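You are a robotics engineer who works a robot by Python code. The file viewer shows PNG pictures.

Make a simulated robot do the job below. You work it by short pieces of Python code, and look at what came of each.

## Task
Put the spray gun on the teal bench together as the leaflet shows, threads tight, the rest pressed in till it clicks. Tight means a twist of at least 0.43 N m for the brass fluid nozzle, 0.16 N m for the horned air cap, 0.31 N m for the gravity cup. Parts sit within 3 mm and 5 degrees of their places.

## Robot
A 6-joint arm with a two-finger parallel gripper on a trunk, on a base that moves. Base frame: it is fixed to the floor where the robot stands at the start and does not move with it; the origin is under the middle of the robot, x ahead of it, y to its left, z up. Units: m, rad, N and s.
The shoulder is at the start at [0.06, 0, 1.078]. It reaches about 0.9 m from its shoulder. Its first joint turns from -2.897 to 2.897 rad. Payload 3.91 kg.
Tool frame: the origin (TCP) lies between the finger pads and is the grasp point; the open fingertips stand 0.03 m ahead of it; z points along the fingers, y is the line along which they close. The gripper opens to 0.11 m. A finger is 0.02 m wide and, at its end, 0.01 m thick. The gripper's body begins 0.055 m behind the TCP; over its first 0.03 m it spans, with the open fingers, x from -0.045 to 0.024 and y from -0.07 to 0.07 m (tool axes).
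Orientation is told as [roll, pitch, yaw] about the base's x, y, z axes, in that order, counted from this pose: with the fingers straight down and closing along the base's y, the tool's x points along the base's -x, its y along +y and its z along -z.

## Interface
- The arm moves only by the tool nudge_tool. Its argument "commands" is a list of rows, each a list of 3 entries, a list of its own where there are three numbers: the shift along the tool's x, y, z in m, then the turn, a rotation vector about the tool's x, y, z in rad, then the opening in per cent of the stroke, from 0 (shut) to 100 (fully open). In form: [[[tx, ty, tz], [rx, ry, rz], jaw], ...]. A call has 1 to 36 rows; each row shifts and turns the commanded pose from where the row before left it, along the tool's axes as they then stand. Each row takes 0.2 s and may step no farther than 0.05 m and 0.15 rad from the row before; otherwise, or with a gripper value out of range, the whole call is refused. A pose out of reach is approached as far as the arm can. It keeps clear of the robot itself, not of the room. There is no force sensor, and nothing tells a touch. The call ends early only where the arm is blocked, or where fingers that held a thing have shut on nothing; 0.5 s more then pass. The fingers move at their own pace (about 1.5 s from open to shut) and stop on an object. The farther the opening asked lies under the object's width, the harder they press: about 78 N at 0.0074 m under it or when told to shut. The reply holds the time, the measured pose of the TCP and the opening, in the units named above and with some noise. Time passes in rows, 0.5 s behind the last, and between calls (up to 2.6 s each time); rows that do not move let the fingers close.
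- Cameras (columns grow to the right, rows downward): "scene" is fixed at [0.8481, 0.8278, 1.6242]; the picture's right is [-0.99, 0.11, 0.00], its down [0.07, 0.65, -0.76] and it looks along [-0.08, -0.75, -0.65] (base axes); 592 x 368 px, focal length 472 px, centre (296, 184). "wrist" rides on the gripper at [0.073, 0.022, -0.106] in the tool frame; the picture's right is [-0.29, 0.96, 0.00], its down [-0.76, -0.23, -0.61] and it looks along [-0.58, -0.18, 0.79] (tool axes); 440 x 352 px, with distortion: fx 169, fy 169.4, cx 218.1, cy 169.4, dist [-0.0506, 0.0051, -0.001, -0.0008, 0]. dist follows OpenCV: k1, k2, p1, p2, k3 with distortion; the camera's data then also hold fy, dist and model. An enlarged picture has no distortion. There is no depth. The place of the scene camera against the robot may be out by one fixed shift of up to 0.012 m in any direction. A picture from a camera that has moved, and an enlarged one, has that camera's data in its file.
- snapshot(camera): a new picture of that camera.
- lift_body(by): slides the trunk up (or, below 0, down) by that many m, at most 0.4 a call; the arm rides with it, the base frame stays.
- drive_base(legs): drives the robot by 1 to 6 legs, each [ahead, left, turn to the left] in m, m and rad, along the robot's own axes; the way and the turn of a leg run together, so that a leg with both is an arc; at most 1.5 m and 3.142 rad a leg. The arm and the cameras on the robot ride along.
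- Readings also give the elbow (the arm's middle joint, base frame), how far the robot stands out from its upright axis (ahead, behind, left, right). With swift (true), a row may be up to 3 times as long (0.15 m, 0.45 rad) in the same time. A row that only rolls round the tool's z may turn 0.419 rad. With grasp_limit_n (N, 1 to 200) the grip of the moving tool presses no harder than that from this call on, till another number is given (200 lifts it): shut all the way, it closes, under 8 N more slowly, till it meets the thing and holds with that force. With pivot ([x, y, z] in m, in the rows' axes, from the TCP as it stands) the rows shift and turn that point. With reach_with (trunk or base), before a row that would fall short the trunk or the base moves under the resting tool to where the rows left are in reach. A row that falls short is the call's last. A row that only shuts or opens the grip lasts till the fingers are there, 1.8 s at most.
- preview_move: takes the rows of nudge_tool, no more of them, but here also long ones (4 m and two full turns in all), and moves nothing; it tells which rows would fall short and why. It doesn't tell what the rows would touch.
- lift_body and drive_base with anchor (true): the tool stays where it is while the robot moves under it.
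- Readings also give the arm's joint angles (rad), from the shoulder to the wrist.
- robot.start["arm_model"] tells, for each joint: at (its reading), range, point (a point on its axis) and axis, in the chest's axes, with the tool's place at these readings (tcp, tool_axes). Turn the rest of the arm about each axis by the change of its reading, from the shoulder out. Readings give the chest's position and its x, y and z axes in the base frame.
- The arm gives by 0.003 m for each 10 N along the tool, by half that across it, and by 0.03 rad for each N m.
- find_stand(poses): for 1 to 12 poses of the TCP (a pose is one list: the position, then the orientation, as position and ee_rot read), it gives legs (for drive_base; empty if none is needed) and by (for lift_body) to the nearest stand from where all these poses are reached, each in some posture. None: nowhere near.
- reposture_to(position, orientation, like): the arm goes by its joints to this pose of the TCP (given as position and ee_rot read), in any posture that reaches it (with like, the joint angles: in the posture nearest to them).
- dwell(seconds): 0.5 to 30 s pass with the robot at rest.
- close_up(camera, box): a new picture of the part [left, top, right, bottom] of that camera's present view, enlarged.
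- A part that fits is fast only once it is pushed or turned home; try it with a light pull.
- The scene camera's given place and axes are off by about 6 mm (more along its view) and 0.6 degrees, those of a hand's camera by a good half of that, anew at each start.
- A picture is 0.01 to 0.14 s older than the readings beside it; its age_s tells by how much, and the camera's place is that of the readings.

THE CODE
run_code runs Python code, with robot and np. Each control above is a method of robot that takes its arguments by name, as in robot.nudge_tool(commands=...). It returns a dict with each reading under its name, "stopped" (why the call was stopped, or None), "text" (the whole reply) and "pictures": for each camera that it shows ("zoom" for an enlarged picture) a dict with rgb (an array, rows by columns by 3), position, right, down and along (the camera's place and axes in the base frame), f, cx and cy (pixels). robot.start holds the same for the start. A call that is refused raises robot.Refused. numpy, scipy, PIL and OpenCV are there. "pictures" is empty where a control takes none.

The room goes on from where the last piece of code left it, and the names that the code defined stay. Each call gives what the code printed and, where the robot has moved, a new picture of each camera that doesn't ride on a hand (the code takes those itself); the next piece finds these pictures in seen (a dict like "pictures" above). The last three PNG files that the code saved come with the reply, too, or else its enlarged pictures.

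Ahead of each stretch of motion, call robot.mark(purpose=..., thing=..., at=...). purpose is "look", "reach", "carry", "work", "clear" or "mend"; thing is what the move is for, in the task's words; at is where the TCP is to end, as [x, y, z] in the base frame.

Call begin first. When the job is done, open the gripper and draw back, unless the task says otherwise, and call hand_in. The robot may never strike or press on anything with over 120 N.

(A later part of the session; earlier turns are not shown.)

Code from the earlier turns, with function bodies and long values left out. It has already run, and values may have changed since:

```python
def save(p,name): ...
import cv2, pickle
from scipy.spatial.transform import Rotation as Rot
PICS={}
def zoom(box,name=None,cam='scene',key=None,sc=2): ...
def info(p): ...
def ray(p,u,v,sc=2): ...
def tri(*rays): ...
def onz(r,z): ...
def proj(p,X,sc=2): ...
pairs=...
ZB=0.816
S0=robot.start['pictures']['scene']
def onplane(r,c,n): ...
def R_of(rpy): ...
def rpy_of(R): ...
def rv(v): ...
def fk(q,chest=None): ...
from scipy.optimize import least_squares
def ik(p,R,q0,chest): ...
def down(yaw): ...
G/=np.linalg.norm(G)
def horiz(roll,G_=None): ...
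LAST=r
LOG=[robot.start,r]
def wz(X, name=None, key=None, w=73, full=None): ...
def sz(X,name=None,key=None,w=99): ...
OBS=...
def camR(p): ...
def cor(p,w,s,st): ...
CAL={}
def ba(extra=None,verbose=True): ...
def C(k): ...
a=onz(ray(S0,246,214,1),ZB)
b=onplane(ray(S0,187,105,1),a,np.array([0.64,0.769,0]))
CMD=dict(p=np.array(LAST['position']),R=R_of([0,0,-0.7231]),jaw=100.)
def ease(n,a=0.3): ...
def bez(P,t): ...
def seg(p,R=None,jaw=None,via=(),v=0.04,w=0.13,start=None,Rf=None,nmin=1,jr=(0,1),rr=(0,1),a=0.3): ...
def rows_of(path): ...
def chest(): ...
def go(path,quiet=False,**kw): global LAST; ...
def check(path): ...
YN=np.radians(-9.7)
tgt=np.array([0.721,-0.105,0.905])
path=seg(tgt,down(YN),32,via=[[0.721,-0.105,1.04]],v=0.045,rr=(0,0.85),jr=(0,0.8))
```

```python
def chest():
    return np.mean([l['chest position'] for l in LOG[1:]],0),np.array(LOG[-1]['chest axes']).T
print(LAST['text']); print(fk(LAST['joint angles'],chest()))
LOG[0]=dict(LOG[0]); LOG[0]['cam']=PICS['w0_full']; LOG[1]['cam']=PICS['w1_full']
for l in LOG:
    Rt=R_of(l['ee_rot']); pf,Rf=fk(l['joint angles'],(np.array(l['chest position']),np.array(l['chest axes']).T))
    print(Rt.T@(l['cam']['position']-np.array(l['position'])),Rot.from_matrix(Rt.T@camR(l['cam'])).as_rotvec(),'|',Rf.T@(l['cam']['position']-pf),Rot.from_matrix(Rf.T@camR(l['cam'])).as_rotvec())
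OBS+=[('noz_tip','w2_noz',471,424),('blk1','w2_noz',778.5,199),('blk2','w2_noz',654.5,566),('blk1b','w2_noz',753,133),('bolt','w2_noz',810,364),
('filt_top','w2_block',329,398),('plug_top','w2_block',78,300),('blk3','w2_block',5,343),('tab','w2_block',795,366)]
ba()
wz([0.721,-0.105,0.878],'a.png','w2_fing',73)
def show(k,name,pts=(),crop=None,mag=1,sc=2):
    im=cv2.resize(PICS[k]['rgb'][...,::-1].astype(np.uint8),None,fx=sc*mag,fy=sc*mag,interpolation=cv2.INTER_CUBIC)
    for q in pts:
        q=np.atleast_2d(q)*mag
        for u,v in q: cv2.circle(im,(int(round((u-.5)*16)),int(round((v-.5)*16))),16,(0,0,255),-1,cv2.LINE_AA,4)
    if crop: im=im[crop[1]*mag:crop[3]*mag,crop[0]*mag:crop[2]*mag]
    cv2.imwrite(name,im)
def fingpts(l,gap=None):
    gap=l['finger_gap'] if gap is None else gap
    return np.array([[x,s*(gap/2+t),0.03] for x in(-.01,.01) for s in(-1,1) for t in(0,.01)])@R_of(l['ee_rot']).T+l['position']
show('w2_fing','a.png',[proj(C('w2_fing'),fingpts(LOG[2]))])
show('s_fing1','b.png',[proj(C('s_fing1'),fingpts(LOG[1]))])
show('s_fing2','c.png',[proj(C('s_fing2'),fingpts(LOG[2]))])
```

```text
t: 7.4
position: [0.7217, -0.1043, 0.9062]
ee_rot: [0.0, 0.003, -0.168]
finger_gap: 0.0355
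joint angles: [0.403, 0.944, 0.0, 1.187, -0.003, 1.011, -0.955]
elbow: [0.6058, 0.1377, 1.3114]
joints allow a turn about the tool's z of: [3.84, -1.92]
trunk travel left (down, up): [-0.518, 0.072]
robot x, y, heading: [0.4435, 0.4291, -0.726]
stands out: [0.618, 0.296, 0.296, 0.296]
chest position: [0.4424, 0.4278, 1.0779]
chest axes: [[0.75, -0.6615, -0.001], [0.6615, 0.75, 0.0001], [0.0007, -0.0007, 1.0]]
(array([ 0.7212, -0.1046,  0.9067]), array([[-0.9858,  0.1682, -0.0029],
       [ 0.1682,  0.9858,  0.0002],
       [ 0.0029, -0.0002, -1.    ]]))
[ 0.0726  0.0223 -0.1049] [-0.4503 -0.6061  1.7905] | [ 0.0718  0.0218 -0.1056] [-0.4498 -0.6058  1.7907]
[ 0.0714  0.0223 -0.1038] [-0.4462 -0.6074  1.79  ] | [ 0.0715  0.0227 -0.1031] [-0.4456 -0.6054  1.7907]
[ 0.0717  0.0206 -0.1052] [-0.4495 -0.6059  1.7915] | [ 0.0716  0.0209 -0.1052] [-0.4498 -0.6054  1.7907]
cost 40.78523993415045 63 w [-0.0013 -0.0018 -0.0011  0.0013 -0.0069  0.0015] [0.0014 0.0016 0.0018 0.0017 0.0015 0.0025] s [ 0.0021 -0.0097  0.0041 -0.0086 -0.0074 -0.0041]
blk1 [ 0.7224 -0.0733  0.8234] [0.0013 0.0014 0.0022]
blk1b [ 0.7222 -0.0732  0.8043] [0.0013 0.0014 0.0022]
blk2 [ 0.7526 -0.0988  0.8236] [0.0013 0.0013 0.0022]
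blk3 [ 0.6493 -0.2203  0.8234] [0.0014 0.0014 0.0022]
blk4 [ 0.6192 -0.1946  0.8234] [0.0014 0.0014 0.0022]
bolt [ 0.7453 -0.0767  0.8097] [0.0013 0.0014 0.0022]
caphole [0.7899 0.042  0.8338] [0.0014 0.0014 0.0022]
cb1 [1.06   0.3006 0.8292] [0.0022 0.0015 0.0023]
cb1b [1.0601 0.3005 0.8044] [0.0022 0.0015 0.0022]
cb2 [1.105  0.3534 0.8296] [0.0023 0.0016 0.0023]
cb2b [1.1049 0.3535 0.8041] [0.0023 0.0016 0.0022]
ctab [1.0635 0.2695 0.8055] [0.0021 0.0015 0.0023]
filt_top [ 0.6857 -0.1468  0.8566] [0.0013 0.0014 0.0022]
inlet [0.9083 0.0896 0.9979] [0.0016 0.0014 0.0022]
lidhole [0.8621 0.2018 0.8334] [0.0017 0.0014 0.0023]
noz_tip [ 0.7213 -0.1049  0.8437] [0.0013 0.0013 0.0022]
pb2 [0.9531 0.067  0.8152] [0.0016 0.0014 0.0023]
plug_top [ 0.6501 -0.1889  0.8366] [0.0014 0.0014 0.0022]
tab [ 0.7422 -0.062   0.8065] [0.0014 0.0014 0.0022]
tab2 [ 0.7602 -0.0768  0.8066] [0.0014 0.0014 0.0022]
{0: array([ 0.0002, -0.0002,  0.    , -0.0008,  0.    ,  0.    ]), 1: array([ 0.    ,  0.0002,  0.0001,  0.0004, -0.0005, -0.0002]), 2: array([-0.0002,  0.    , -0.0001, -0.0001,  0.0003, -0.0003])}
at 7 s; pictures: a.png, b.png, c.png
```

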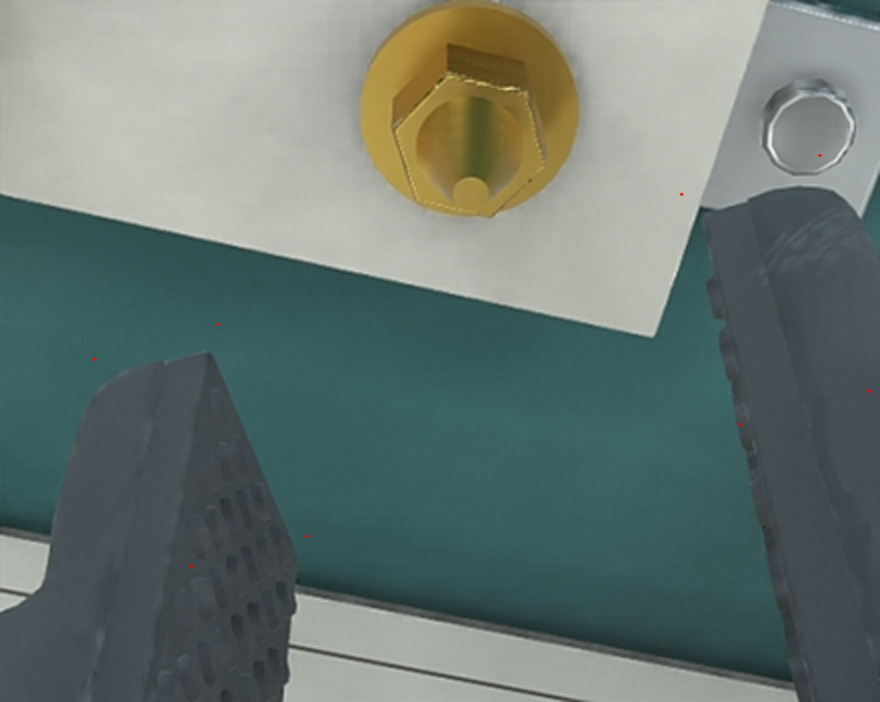

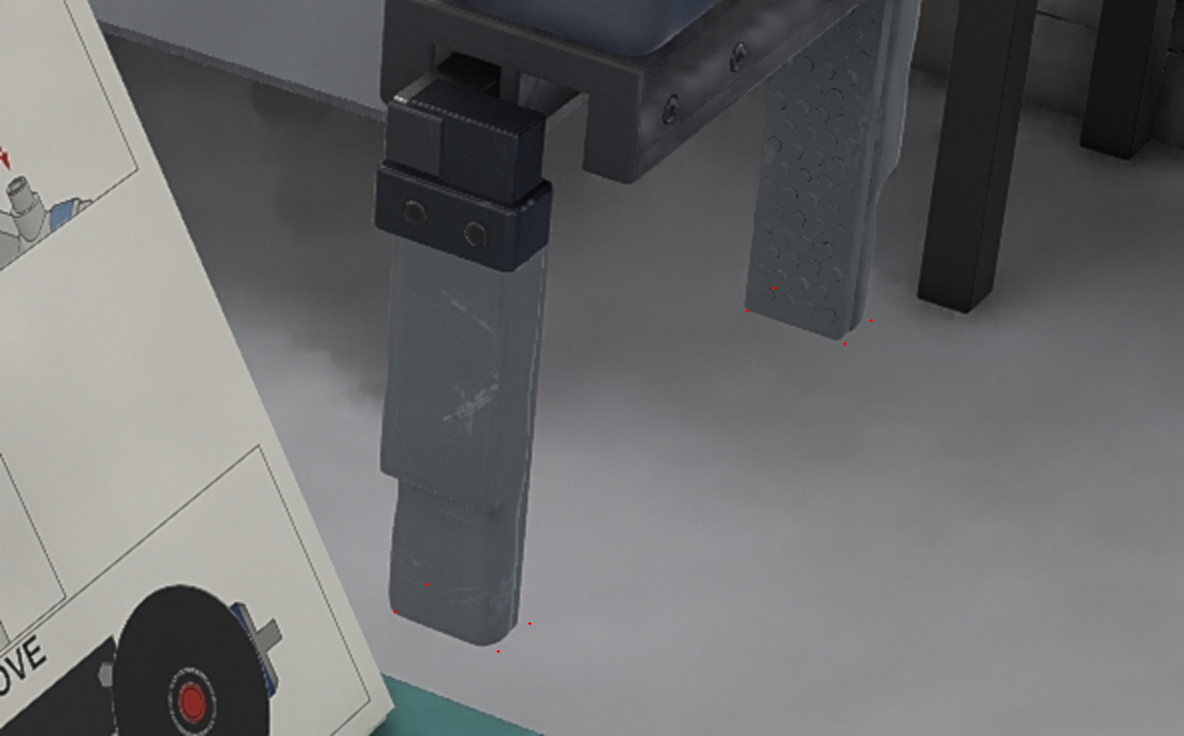

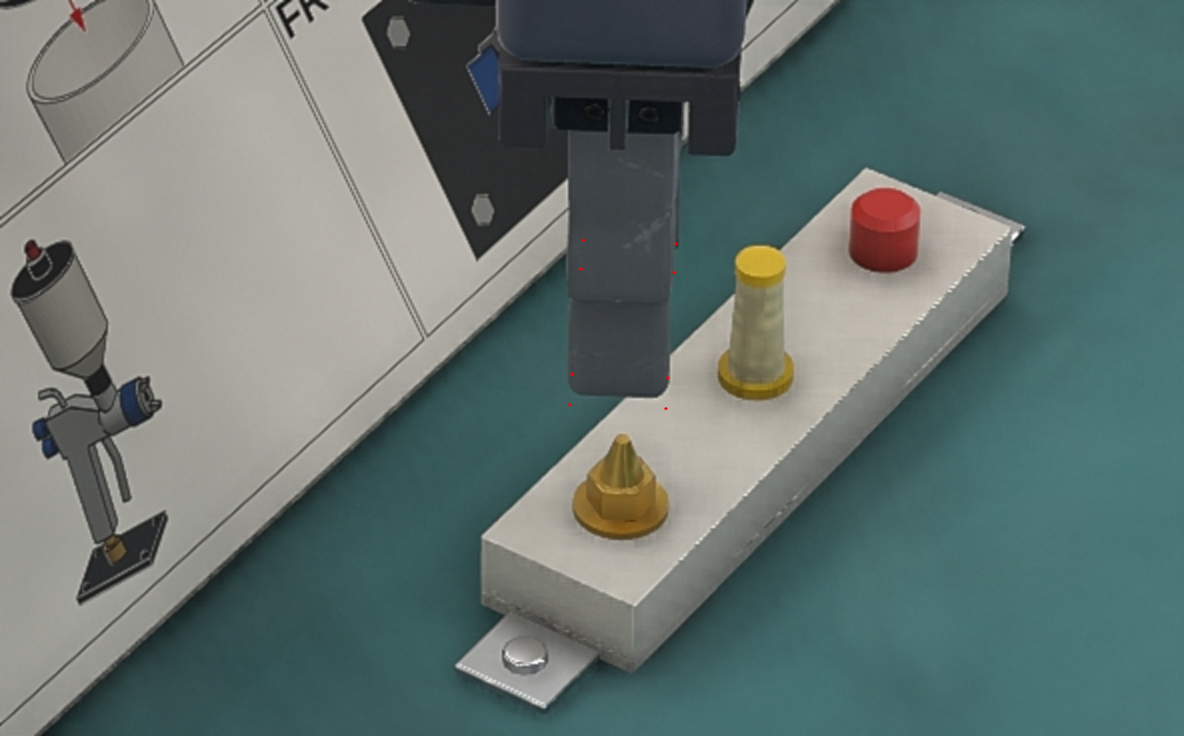

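```python
PICS['s_fing1']['li']=1; PICS['s_fing0']['li']=0
FOBS=[('w2_fing',1,-1,208,352),('w2_fing',-1,-1,296,556),('w2_fing',1,1,702,213),('w1_block',1,-1,191,378),('w1_block',-1,-1,302,565),('w0_all',1,1,692,140),('w0_all',-1,1,696,242),('w0_all',1,-1,66,313),('s_fing1',-1,-1,745,308),('s_fing1',1,-1,840,340)]
GAP={0:.11,1:.11,2:.0352}
TN0=np.array([0.0725,0.022,-0.1055,-0.4495,-0.606,1.7907])
def tool(li,st=None):
    st=CAL['st'] if st is None else st
    l=LOG[li]; d=st.get(li,np.zeros(6)); return np.array(l['position'])+d[:3],rv(d[3:])@R_of(l['ee_rot'])
def cor(p,w,s,st):
    q=dict(p)
    if p['cam']=='scene': o=np.array(p['position'])+s[:3]; R=camR(p)@rv(s[3:])
    else:
        t,Rt=tool(p['li'],st); o=t+Rt@w[:3]; R=Rt@rv(w[3:])
    q['position']=o; q['right'],q['down'],q['along']=R.T; return q
def C(k): return cor(PICS[k],CAL['w'],CAL['s'],CAL['st'])
def CT(k):
    q=dict(PICS[k]); q['position']=CAL['w'][:3]; q['right'],q['down'],q['along']=rv(CAL['w'][3:]).T; return q
EXTRA=[]
def ba(verbose=True,only=None):
    names=sorted({o[0] for o in OBS if sum(1 for x in OBS if x[0]==o[0])>1})
    obs=[o for o in OBS if o[0] in names]
    stops=sorted({PICS[o[1]]['li'] for o in obs if PICS[o[1]]['cam']=='wrist'}|{PICS[o[0]]['li'] for o in FOBS})
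    X0=[tri(*[ray(o[1],o[2],o[3]) for o in obs if o[0]==n])[0] for n in names]
    x0=np.r_[TN0,np.zeros(6),TN0,0.0097,0.0006,0.0297,np.zeros(6*len(stops)),np.ravel(X0)]; n0=21
    def unpack(x): return x[:6],x[6:12],x[12:18],x[18:21],dict(zip(stops,x[n0:n0+6*len(stops)].reshape(-1,6))),dict(zip(names,x[n0+6*len(stops):].reshape(-1,3)))
    def f(x):
        w,s,tn,fg,st,P=unpack(x); res=[]; Cc={}
        def cc(k):
            if k not in Cc: Cc[k]=cor(PICS[k],w,s,st)
            return Cc[k]
        for n,k,u,v in obs: res.append((proj(cc(k),P[n])-[u,v])/1.1)
        for k,sx,sy,u,v in FOBS:
            li=PICS[k]['li']; t,Rt=tool(li,st)
            res.append((proj(cc(k),t+Rt@[sx*fg[0],sy*(GAP[li]/2+fg[1]),fg[2]])-[u,v])/2)
        res+= [(w-tn)[:3]/0.002,(w-tn)[3:]/0.005,s[:3]/0.008,s[3:]/0.007,(tn[:3]-[.073,.022,-.106])/0.0004,(fg-[.0097,.0006,.0297])/0.0004]
        for li,v in st.items():
            t,Rt=tool(li,st); cm=LOG[li]['cam']
            res+=[v[:3]/0.0005,v[3:]/0.001,(t+Rt@tn[:3]-cm['position'])/0.0008,Rot.from_matrix((Rt@rv(tn[3:])).T@camR(cm)).as_rotvec()/0.0015]
        zs=[P[n][2] for n in('blk1','blk2','blk3','blk4')]; res.append((zs-np.mean(zs))/0.0002)
        zs=[P[n][2] for n in('blk1b','cb1b','cb2b')]; res.append((zs-np.mean(zs))/0.0004)
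        for ex in EXTRA: res+=ex(cc,st,P)
        return np.concatenate(res)
    S=least_squares(f,x0,x_scale=0.001,max_nfev=12); w,s,tn,fg,st,P=unpack(S.x)
    sd=np.sqrt(np.diag(np.linalg.inv(S.jac.T@S.jac))); SD=unpack(sd)[-1]
    CAL.update(w=w,s=s,st=st,P=P,tn=tn,fg=fg)
    if verbose:
        print('cost',2*S.cost,len(S.fun)-len(x0),'w',w,sd[:6],'s',s,'tn',tn,'fg',fg)
        for n in (only or names): print(n,P[n],SD[n])
        rr=S.fun[:2*len(obs+FOBS)].reshape(-1,2)
        for o,e in zip(obs+FOBS,rr):
            if np.abs(e).max()>2: print('big',o,e)
        print(st)
def ex1(cc,st,P):
    t,Rt=tool(2,st); return [(proj(cc('s_fing2'),t+Rt@[0,.0216,.028])[:1]-619.5)/1.0]
EXTRA.append(ex1)
ba()
P=CAL['P']; t,Rt=tool(2); print('nozzle tip in tool',Rt.T@(P['noz_tip']-t))
zt=P['noz_tip'][2]
hx=[onz(ray(C('w2_noz'),u,v),zt-0.0182) for u,v in [(394,331),(450,275),(527,293)]]
for h in hx: d=h-P['noz_tip']; print(np.hypot(d[0],d[1]),np.degrees(np.arctan2(d[1],d[0])))
def circ(c,r,n=(0,0,1),N=36):
    n=np.array(n,float); n/=np.linalg.norm(n); a=np.cross(n,[0.3,0.5,0.1]); a/=np.linalg.norm(a); b=np.cross(n,a); t=np.linspace(0,2*np.pi,N,endpoint=False)
    return np.asarray(c)+r*(np.outer(np.cos(t),a)+np.outer(np.sin(t),b))
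pts=np.r_[circ(P['noz_tip']-[0,0,.0182],.0105),circ(P['noz_tip']-[0,0,.0202],.0105),[P['noz_tip']+[.0075*np.cos(YN+i*np.pi/3),.0075*np.sin(YN+i*np.pi/3),-h] for i in range(6) for h in(.0105,.0182)]]
show('w2_noz','a.png',[proj(C('w2_noz'),pts)],crop=[320,200,620,480],mag=3);show('s_noz','b.png',[proj(C('s_noz'),pts)],crop=[250,150,650,550],mag=2)
```

```text
cost 68.73937709767989 99 w [ 0.0746  0.0195 -0.1028 -0.4433 -0.6077  1.7949] [0.0003 0.0002 0.0005 0.0015 0.0015 0.0014] s [ 0.0012 -0.008   0.0067 -0.0105 -0.0083 -0.004 ] tn [ 0.0726  0.0218 -0.1055 -0.4484 -0.6065  1.7909] fg [0.0096 0.001  0.0296]
blk1 [ 0.7222 -0.0739  0.8207] [0.0005 0.0004 0.0007]
blk1b [ 0.722  -0.0738  0.8016] [0.0005 0.0005 0.0008]
blk2 [ 0.7525 -0.0994  0.8209] [0.0005 0.0005 0.0007]
blk3 [ 0.6491 -0.2211  0.8208] [0.0005 0.0006 0.0008]
blk4 [ 0.6188 -0.1954  0.8208] [0.0005 0.0006 0.0008]
bolt [ 0.7452 -0.0773  0.8069] [0.0005 0.0005 0.0008]
caphole [0.79   0.0414 0.831 ] [0.0005 0.0005 0.0008]
cb1 [1.0613 0.3012 0.8267] [0.0012 0.0009 0.001 ]
cb1b [1.0614 0.3011 0.8018] [0.0012 0.0009 0.0009]
cb2 [1.1065 0.3542 0.8272] [0.0013 0.001  0.001 ]
cb2b [1.1065 0.3544 0.8015] [0.0013 0.001  0.0009]
ctab [1.0648 0.27   0.8029] [0.0012 0.0009 0.001 ]
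filt_top [ 0.6855 -0.1476  0.854 ] [0.0004 0.0005 0.0008]
inlet [0.9086 0.0887 0.9957] [0.0007 0.0005 0.0008]
lidhole [0.8624 0.2017 0.8306] [0.0008 0.0006 0.0009]
noz_tip [ 0.7211 -0.1057  0.8411] [0.0004 0.0004 0.0008]
pb2 [0.9539 0.0666 0.8122] [0.0008 0.0007 0.001 ]
plug_top [ 0.6498 -0.1897  0.8341] [0.0005 0.0005 0.0008]
tab [ 0.7421 -0.0626  0.8037] [0.0005 0.0005 0.0008]
tab2 [ 0.7602 -0.0775  0.8038] [0.0005 0.0005 0.0008]
{0: array([ 0.0001,  0.0001, -0.0001,  0.0001, -0.0002,  0.0005]), 1: array([ 0.0005,  0.0001, -0.0005, -0.    ,  0.0007,  0.0001]), 2: array([ 0.    , -0.0006, -0.0001,  0.0003, -0.0003, -0.0004])}
nozzle tip in tool [ 0.0003 -0.0009  0.065 ]
0.007407362209551042 -127.28261146437883
0.007137983021630532 168.59688510286793
0.00748717225575441 106.44843295630291
at 7 s; pictures: a.png, b.png
```

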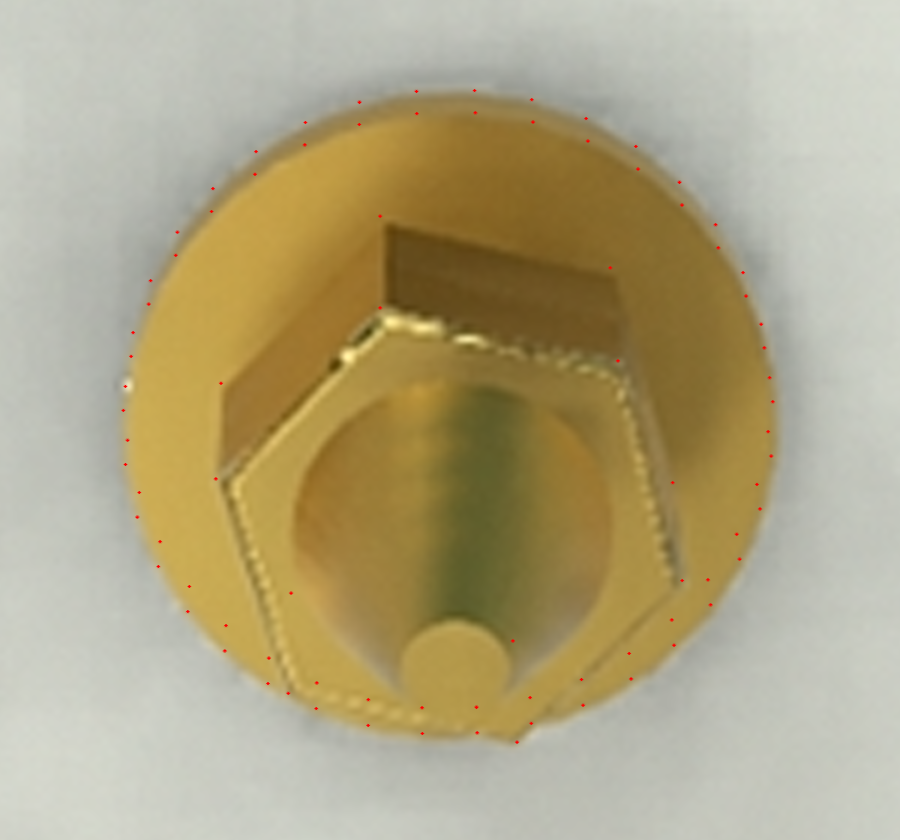

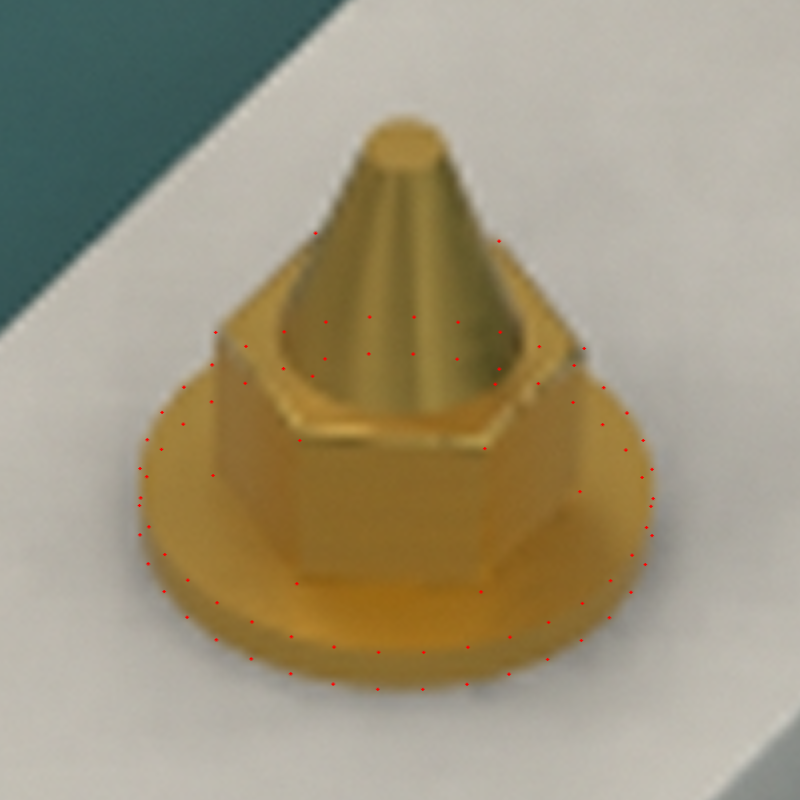

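```python
CMD['p']=CMD['p']+np.array([0.0005,0.0001,0.0005])
YN=np.radians(-10.2)
tgt=np.array([0.7211,-0.1057,0.8538])
robot.mark(purpose='reach',thing='brass fluid nozzle',at=tgt.tolist())
go(seg(tgt,down(YN),19,v=0.015))
wz([0.721,-0.105,0.832],'a.png','w3_noz',73);sz([0.715,-0.11,0.84],'c.png','s_fing3')
def tipcheck(kw,ks):
    li=PICS[kw]['li']; t,Rt=tool(li); print(Rt.T@(CAL['P']['noz_tip']-t))
tipcheck('w3_noz','s_fing3')
```

```text
t 8.7 stop None pos [0.7205, -0.1056, 0.8536] err_tool mm [ 0.6 -0.   0.2] rot mrad [-3. -1. -0.] gap 0.0224 q [0.408, 1.04, 0.0, 1.189, 0.005, 0.913, -0.956] trunk [-0.518, 0.072]
[-0.0006 -0.      0.0125]
at 9 s; pictures: scene, a.png, c.png
```

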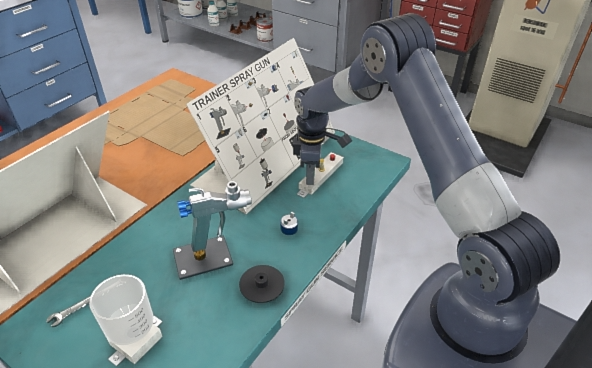

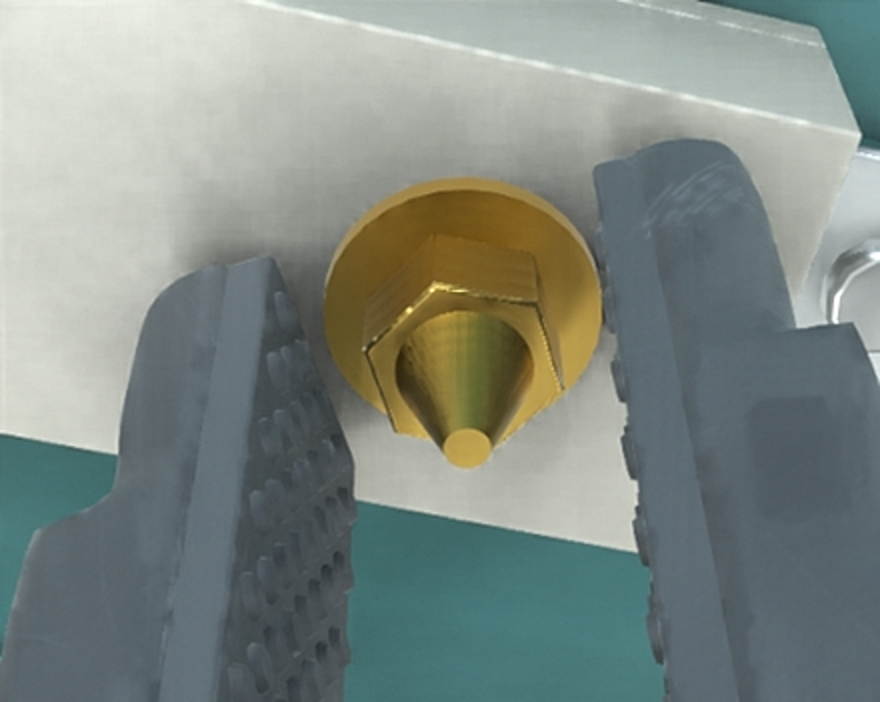

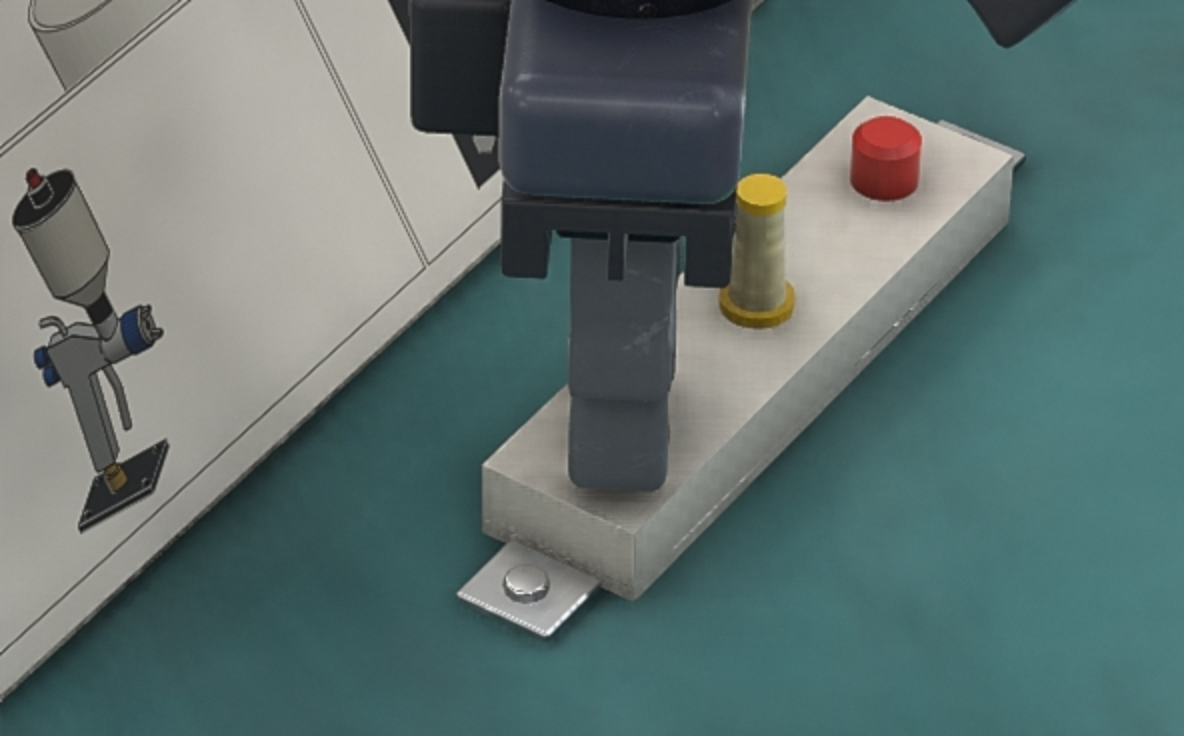

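```python
OBS+=[('noz_tip','w3_noz',467,448),('blk1','w3_noz',862,134),('blk1b','w3_noz',820,30)]
def ex2(cc,st,P):
    t,Rt=tool(3,st); return [(proj(cc('s_fing3'),t+Rt@[0,.0152,.028])[:1]-617.5)/1.0]
EXTRA.append(ex2)
ba(only=['noz_tip','inlet','blk1'])
t,Rt=tool(3); nt=Rt.T@(CAL['P']['noz_tip']-t); print(nt)
def nozpts(tip,a=0):
    return np.r_[circ(tip,.0016,N=8),circ(tip+[0,0,.018],.0105),circ(tip+[0,0,.020],.0105),[tip+[.0074*np.cos(a+i*np.pi/3),.0074*np.sin(a+i*np.pi/3),h] for i in range(6) for h in(.0105,.018)]]
show('w3_noz','a.png',[proj(CT('w3_noz'),nozpts(nt))],crop=[250,130,650,500],mag=2)
```

```text
cost 79.14562806167685 112 w [ 0.0745  0.0196 -0.1029 -0.4426 -0.6075  1.795 ] [0.0002 0.0002 0.0005 0.0013 0.0013 0.0014] s [ 0.0016 -0.0083  0.0067 -0.0107 -0.0077 -0.0044] tn [ 0.0727  0.0218 -0.1053 -0.4492 -0.6067  1.7905] fg [0.0096 0.0011 0.0296]
noz_tip [ 0.7207 -0.1058  0.8408] [0.0004 0.0003 0.0006]
inlet [0.9084 0.0887 0.9956] [0.0006 0.0005 0.0007]
blk1 [ 0.7218 -0.074   0.8205] [0.0004 0.0003 0.0006]
{0: array([ 0.    ,  0.0002, -0.0001,  0.0002,  0.    ,  0.0004]), 1: array([ 0.0004,  0.    , -0.0005, -0.    ,  0.0009, -0.    ]), 2: array([-0.0003, -0.0007, -0.0003,  0.0003, -0.0001, -0.0006]), 3: array([ 0.0003, -0.    , -0.0001,  0.0001, -0.0008,  0.0005])}
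[ 0.     -0.0002  0.0127]
at 9 s; pictures: a.png
```

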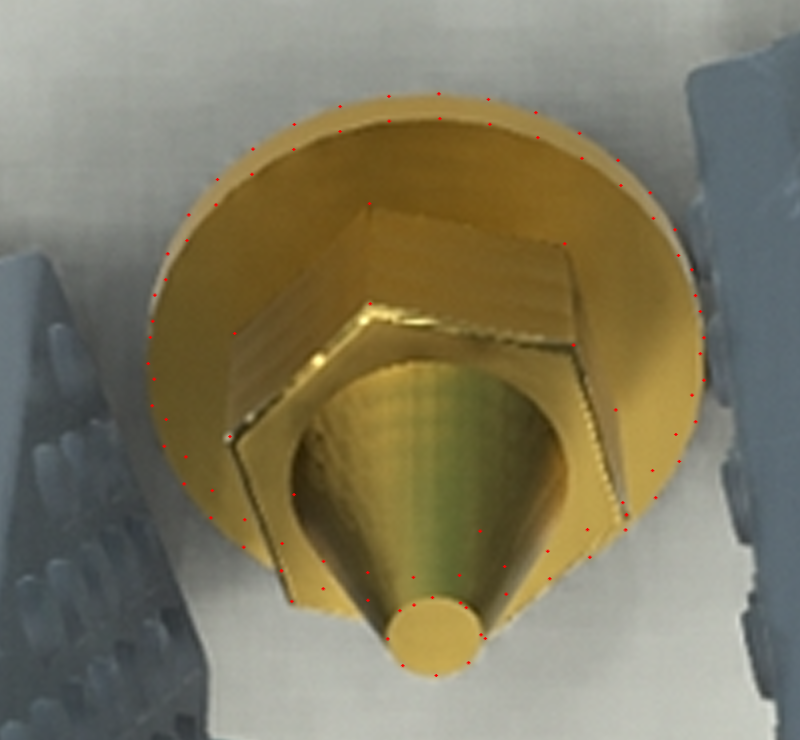

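```python
go([(CMD['p'],CMD['R'],0.)])
wz([0.721,-0.105,0.832],None,'w4_noz',73)
show('w4_noz','a.png',[proj(CT('w4_noz'),nozpts(nt))],crop=[250,130,650,500],mag=2)
P=CAL['P']; ZB=0.8015
bolts=[onz(ray(C('s_plate'),u,v),P['pb2'][2]) for u,v in[(219,299),(716,167),(799,416),(282,559)]]
for i in range(4):
    d=bolts[(i+1)%4]-bolts[i]; print(np.linalg.norm(d),np.degrees(np.arctan2(d[1],d[0])))
c=np.mean(bolts,0); g=(bolts[1]-bolts[0]+bolts[2]-bolts[3]); G=g/np.linalg.norm(g); NG=np.cross([0,0,1],G)
print(c,G,(P['inlet']-c)@NG)
F=onplane(ray(C('w1_gun'),325,343),P['inlet'],NG); print(F,(F-P['inlet'])@G,F[2]-P['inlet'][2])
def gunpts(F,I): return np.r_[circ(F,.0073,G,20),circ(F,.0175,G),circ(F-G*.001,.0185,G),circ(F-G*.0105,.0185,G),circ(F-G*.0105,.021,G),circ(I,.0065,N=20),circ(I-[0,0,.001],.01),circ(I-[0,0,.014],.014)]
show('w1_gun','b.png',[proj(C('w1_gun'),gunpts(F,P['inlet']))],crop=[250,230,680,600],mag=2)
show('s_gun','c.png',[proj(C('s_gun'),gunpts(F,P['inlet']))],crop=[650,90,1050,480],mag=2)
```

```text
t 9.5 stop None pos [0.7212, -0.1063, 0.854] err_tool mm [-0.2 -0.6 -0.2] rot mrad [-3. -1. -0.] gap 0.0116 q [0.407, 1.04, 0.0, 1.189, 0.005, 0.915, -0.955] trunk [-0.518, 0.072]
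0.09617386809174545 -165.4101376844061
0.06602486691430907 104.6166493304899
0.09603840392875895 14.468000542488111
0.06582080752527264 -75.2651593666247
[0.9918 0.1105 0.812 ] [-0.968  -0.2509  0.    ] 0.0002000111752497576
[0.8759 0.0802 0.9502] 0.03356784339008277 -0.0453312733251765
at 10 s; pictures: scene, a.png, b.png, c.png
```

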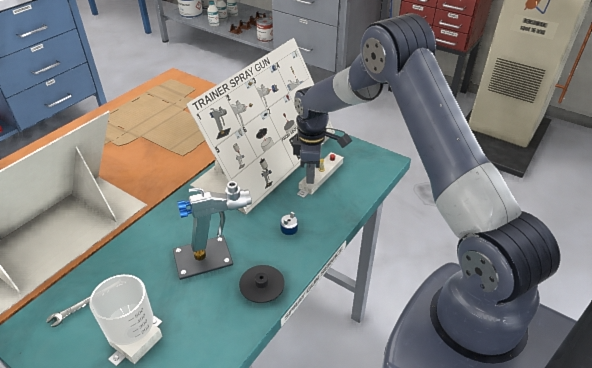

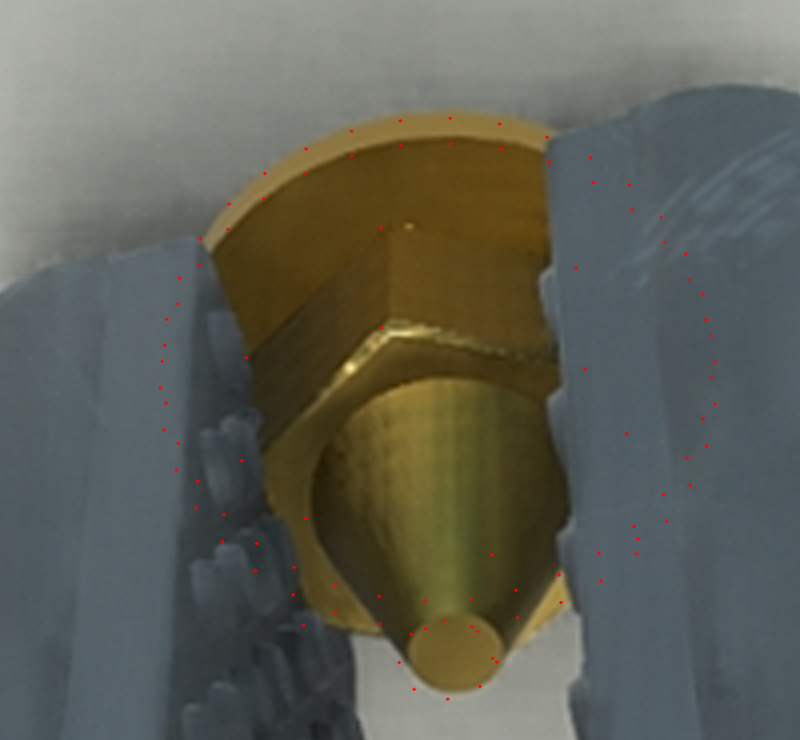

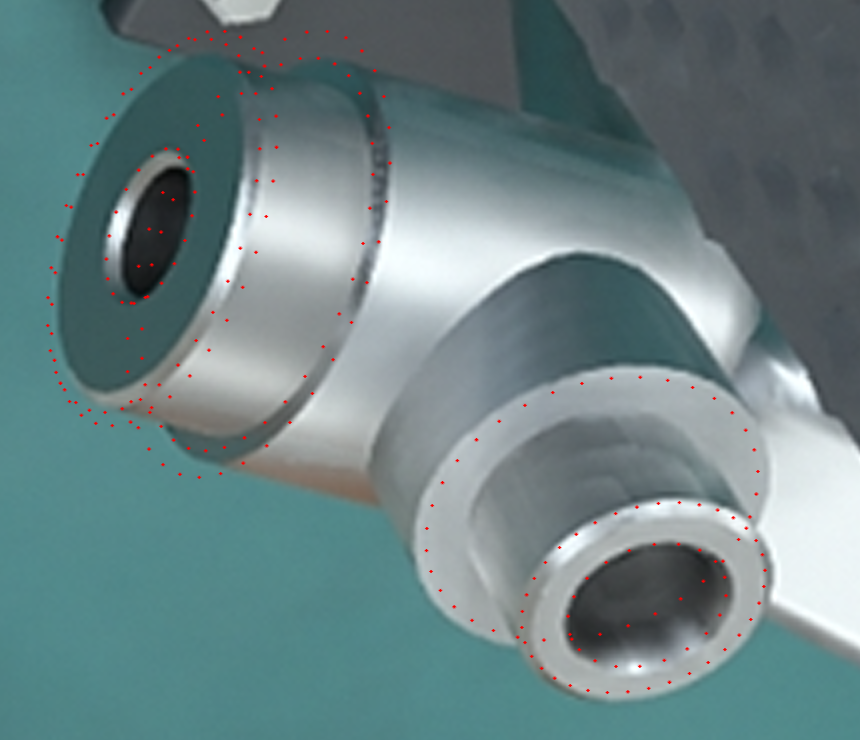

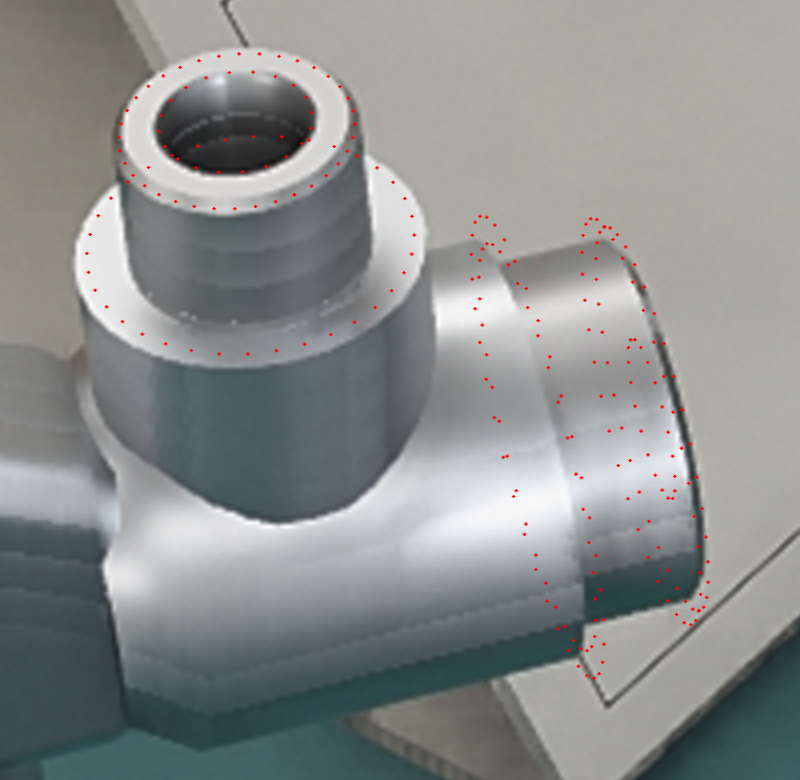

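```python
p0=CMD['p'].copy(); Ra=CMD['R'].copy()
roll0=-0.05
Rb=horiz(roll0)
# swing-twist split of the turn
za,zb=Ra[:,2],Rb[:,2]; ax=np.cross(za,zb); ang=np.arccos(za@zb); ax/=np.linalg.norm(ax)
tw=Rot.from_matrix((rv(ax*ang)@Ra).T@Rb).as_rotvec()[2]; print(tw)
if tw>0: tw-=2*np.pi
pre=F+G*0.067
up=[(p0+[0,0,h],Ra,0.) for h in (0.004,0.012,0.024,0.038)]
path=up+seg(pre,Rb,0,via=[p0+[0,0.0,0.11],F+G*0.15],start=up[-1],Rf=lambda s: rv(ax*ang*s)@Ra@rv([0,0,tw*s]),w=0.148,a=0.12)
o=check(path); print(o[::3]); print(robot.preview_move(commands=rows_of(path))['text'])
```

```text
2.659990630176079
35 rows; qmin [ 0.4051  0.8012  0.      1.1881 -0.0001  0.9196 -5.9773  0.    ] 
 qmax [ 0.6231  1.0812  0.      1.7245  1.6354  1.5466 -0.9496  0.    ] 
 end [ 0.5256  1.0812  0.      1.7028  1.6354  1.5466 -5.9773  0.    ]
[[ 0.4051  1.0324  0.      1.1885 -0.0001  0.9196 -0.9496  0.    ]
 [ 0.4051  0.9704  0.      1.1881 -0.0001  0.982  -0.9496  0.    ]
 [ 0.43    0.9461  0.      1.2018  0.0825  0.9828 -1.1805  0.    ]
 [ 0.4827  0.8853  0.      1.2645  0.2864  0.9829 -1.7367  0.    ]
 [ 0.5279  0.8354  0.      1.3547  0.5001  0.983  -2.3096  0.    ]
 [ 0.5669  0.8072  0.      1.448   0.7141  1.0004 -2.8906  0.    ]
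 [ 0.5981  0.8021  0.      1.5355  0.9182  1.0433 -3.4715  0.    ]
 [ 0.6181  0.8204  0.      1.6127  1.1045  1.1123 -4.0429  0.    ]
 [ 0.6225  0.8625  0.      1.6748  1.2697  1.2046 -4.5987  0.    ]
 [ 0.6066  0.9275  0.      1.7149  1.4156  1.317  -5.1334  0.    ]
 [ 0.567   1.0122  0.      1.7229  1.547   1.4462 -5.639   0.    ]
 [ 0.5284  1.0768  0.      1.7047  1.63    1.5402 -5.9569  0.    ]]
would fall short: row 17, 18, 19, 20, 21, 22, 23, 24, 25, 26, 27, 28, 29, 30, 31, 32, 33 (row 17: joint 6 at its end (1 is at the shoulder); short by 0.003 m and 0.052 rad; another posture of the arm reaches the last pose; with reach_with the robot looks for a place from which the rows are in reach)
at 10 s; pictures: scene
```

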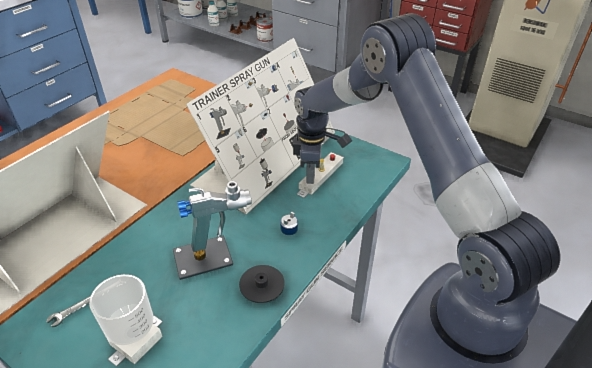

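```python
def boxpts(lo,hi,n=5): return np.array(np.meshgrid(*[np.linspace(a,b,n) for a,b in zip(lo,hi)])).reshape(3,-1).T
Rc=rv(CAL['w'][3:])
HAND=np.r_[boxpts([-.045,-.075,-.11],[.026,.075,-.055],9),boxpts([-.02,-.02,-.035],[.02,.02,0.003])@Rc.T+CAL['w'][:3],boxpts([-.045,-.045,-.26],[.045,.045,-.11])]
OBST=dict(cap=([0.79,0.0414],0.021,0.845),filt=([0.6855,-0.1476],0.008,0.855),lid=([0.8624,0.2017],0.048,0.832),cup=([1.1,0.312],0.047,0.95))
def clear(path):
    out={}
    pts=np.concatenate([HAND@R.T+p for p,R,j in path])
    for k,(c,r,z) in OBST.items():
        dr=np.maximum(0,np.linalg.norm(pts[:,:2]-c,axis=1)-r); dz=np.maximum(0,pts[:,2]-z); out[k]=round(float(np.hypot(dr,dz).min()),3)
    out['bench']=round(float(pts[:,2].min()-ZB),3)
    lp=LEAF[0]; u=LEAF[1]-lp; v=LEAF[2]-lp; a=np.clip((pts-lp)@u/(u@u),0,1); b=np.clip((pts-lp)@v/(v@v),0,1)
    out['leaflet']=round(float(np.linalg.norm(pts-lp-np.outer(a,u)-np.outer(b,v),axis=1).min()),3)
    print(out); return min(out.values())
S0['cam']='scene'; PICS['S0']=S0
a=onz(ray(C('S0'),246,214,1),ZB); b=onz(ray(C('S0'),335,133,1),ZB); LEAF=[a,b,onplane(ray(C('S0'),187,105,1),a,b-a)]; print(LEAF)
def swing(Ra,Rb,wrap=0):
    za,zb=Ra[:,2],Rb[:,2]; ax=np.cross(za,zb); ang=np.arccos(np.clip(za@zb,-1,1)); ax/=max(1e-12,np.linalg.norm(ax))
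    tw=Rot.from_matrix((rv(ax*ang)@Ra).T@Rb).as_rotvec()[2]+2*np.pi*wrap
    return lambda s: rv(ax*ang*s)@Ra@rv([0,0,tw*s])
roll0=3.06; Rb=horiz(roll0)
path=up+seg(pre,Rb,0,via=[p0+[0,0.0,0.11],F+G*0.15],start=up[-1],Rf=swing(Ra,Rb),w=0.145,a=0.15)
o=check(path); m=clear(path); pv=robot.preview_move(commands=rows_of(path))['text']; print(pv)
if m>0.02 and pv.startswith('every'):
    robot.mark(purpose='carry',thing='brass fluid nozzle',at=pre.tolist())
    go(path)
    wz(F+G*0.015,'a.png','w5_gun',100); sz(F+G*0.012,'b.png','s5_gun'); wz(F,'c.png','w5_wide',250)
```

```text
[array([ 0.8921, -0.0192,  0.8015]), array([ 0.6168, -0.3396,  0.8015]), array([ 1.0038, -0.1152,  1.0632])]
18 rows; qmin [ 0.4051  0.8021  0.      1.1881 -0.0001  0.9196 -2.8678  0.    ] 
 qmax [ 0.6232  1.0816  0.      1.7232  1.6355  1.5466 -0.9496  0.    ] 
 end [ 0.5256  1.0816  0.      1.7029  1.6355  1.5466 -2.8678  0.    ]
{'cap': 0.044, 'filt': 0.058, 'lid': 0.132, 'cup': 0.361, 'bench': 0.032, 'leaflet': 0.052}
every row is in reach
t 13.5 stop None pos [0.8093, 0.0633, 0.9499] err_tool mm [ 0.3  0.3 -1.7] rot mrad [ 2.5  1.9 -0.2] gap 0.0116 q [0.529, 1.08, 0.0, 1.707, 1.632, 1.546, -2.869] trunk [-0.518, 0.072]
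at 13 s; pictures: scene, a.png, b.png, c.png
```

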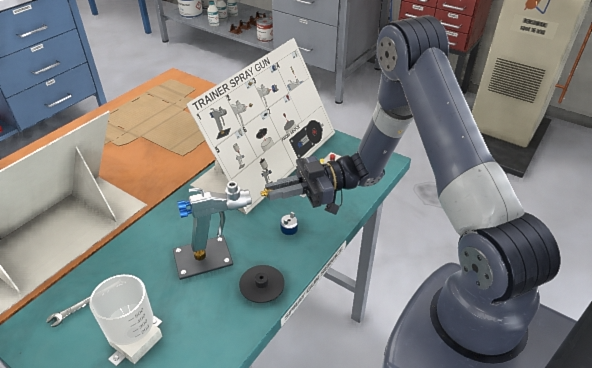

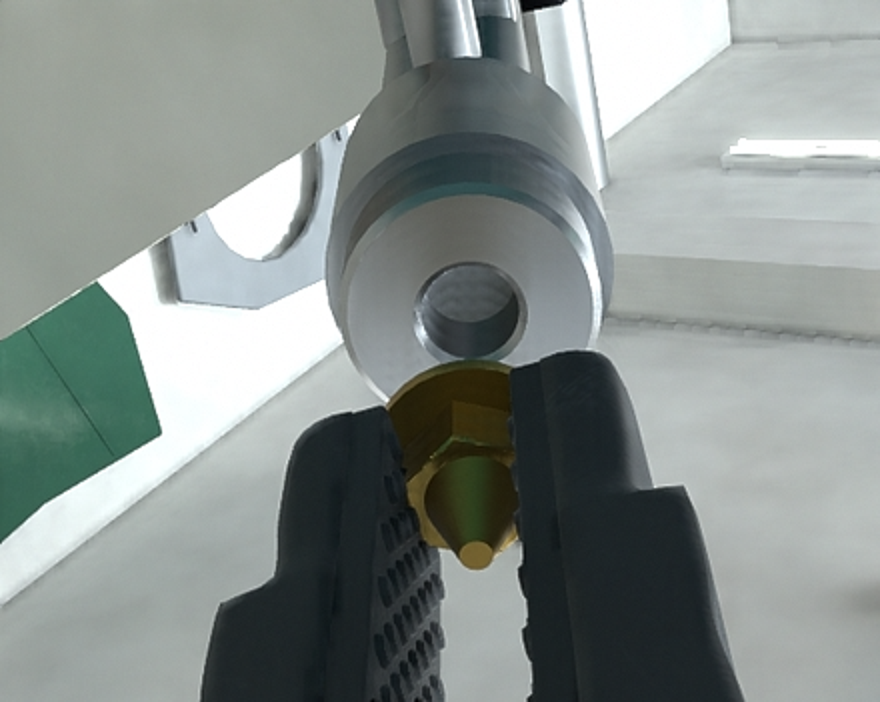

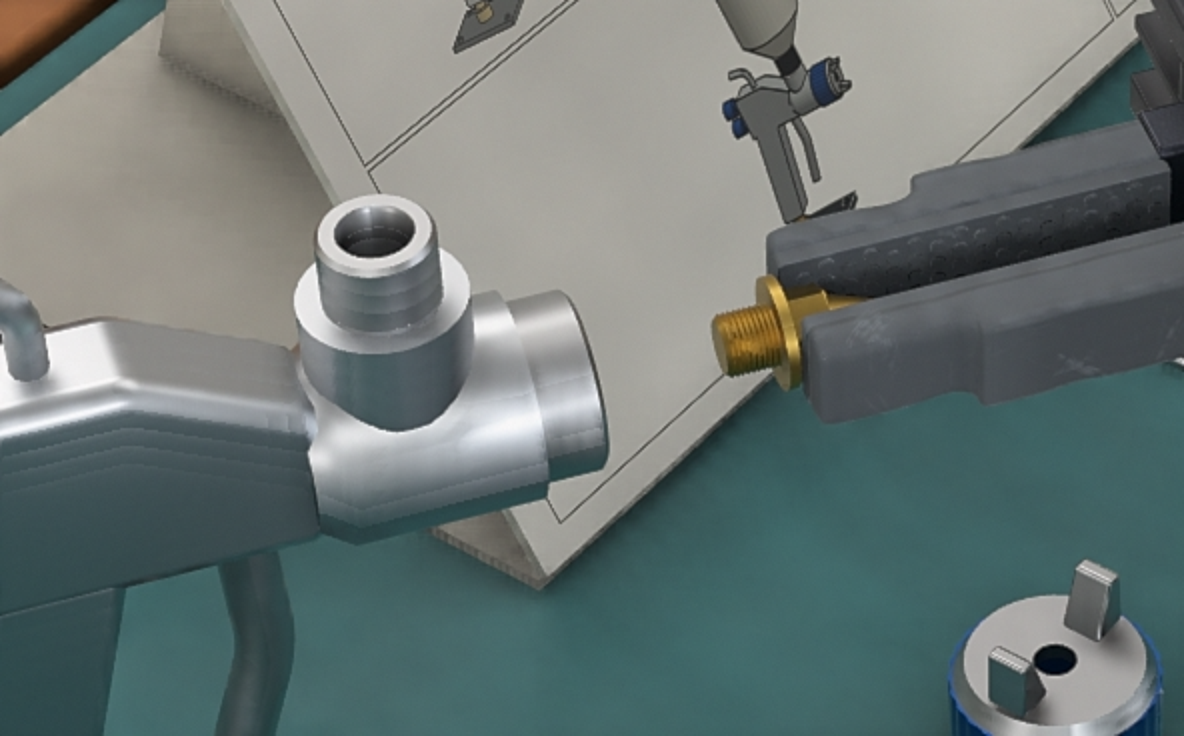

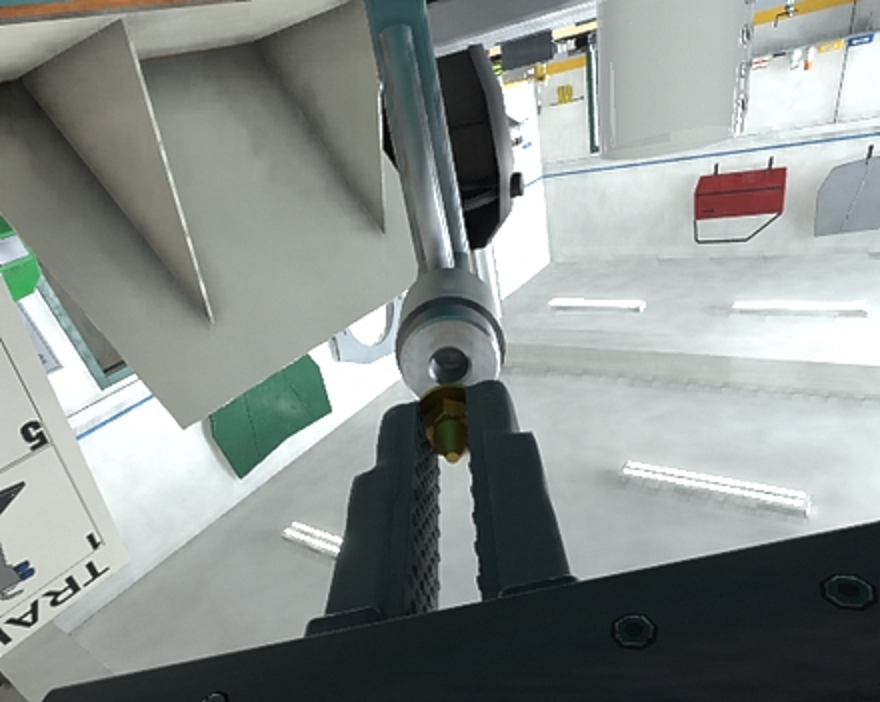

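```python
OBS+=[('F','w1_gun',325,343),('F','w5_gun',470.5,313)]
def ex3(cc,st,P):
    return [np.array([(P['F']-P['inlet'])@NG])/0.0002]
EXTRA.append(ex3)
ba(only=['F','inlet','caphole'])
F=CAL['P']['F']; t,Rt=tool(5); print('F in tool',Rt.T@(F-t),'axis',Rt.T@-G)
nt=onplane(ray(CT('w5_gun'),476.5,555),np.array([0,0,0.0127]),np.array([0,0,1.])); print(nt)
def gunpts(F,I): return np.r_[circ(F,.0073,G,20),circ(F,.0155,G),circ(F-G*.001,.0165,G),circ(F-G*.0105,.019,G),circ(I,.0065,N=20),circ(I-[0,0,.001],.01),circ(I-[0,0,.014],.015)]
npt=np.r_[nozpts(nt),circ(nt+[0,0,.030],.0055,N=16)]@Rt.T+t
show('w5_gun','a.png',[proj(C('w5_gun'),gunpts(F,F)[:128]),proj(C('w5_gun'),npt[:-16])],crop=[300,130,640,590],mag=2)
show('s5_gun','b.png',[proj(C('s5_gun'),gunpts(F,CAL['P']['inlet'])),proj(C('s5_gun'),npt),proj(C('s5_gun'),F+np.outer(np.linspace(0,.06,13),G))],crop=[450,240,900,520],mag=3)
```

```text
cost 85.3480027680093 120 w [ 0.0745  0.0195 -0.1029 -0.4427 -0.6072  1.7947] [0.0002 0.0002 0.0005 0.0013 0.0013 0.0012] s [ 0.0013 -0.0082  0.0067 -0.0108 -0.0079 -0.0048] tn [ 0.0728  0.0217 -0.1053 -0.4499 -0.6061  1.7906] fg [0.0096 0.0011 0.0296]
F [0.8759 0.0804 0.9501] [0.0005 0.0003 0.0005]
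inlet [0.9084 0.0888 0.9955] [0.0005 0.0004 0.0006]
caphole [0.7896 0.0414 0.8307] [0.0004 0.0004 0.0006]
{0: array([ 0.    ,  0.0002, -0.    , -0.0001,  0.0001,  0.0003]), 1: array([ 0.0004,  0.0001, -0.0005, -0.0002,  0.0011, -0.    ]), 2: array([-0.0002, -0.0007, -0.0003,  0.0001, -0.    , -0.0006]), 3: array([ 0.0003,  0.    , -0.0001, -0.0001, -0.0007,  0.0005]), 5: array([ 0.0002, -0.0003, -0.0002, -0.0002, -0.0002,  0.001 ])}
F in tool [-0.0005  0.0002  0.0687] axis [-0.0017  0.0016  1.    ]
[0.0004 0.0002 0.0127]
at 13 s; pictures: a.png, b.png
```

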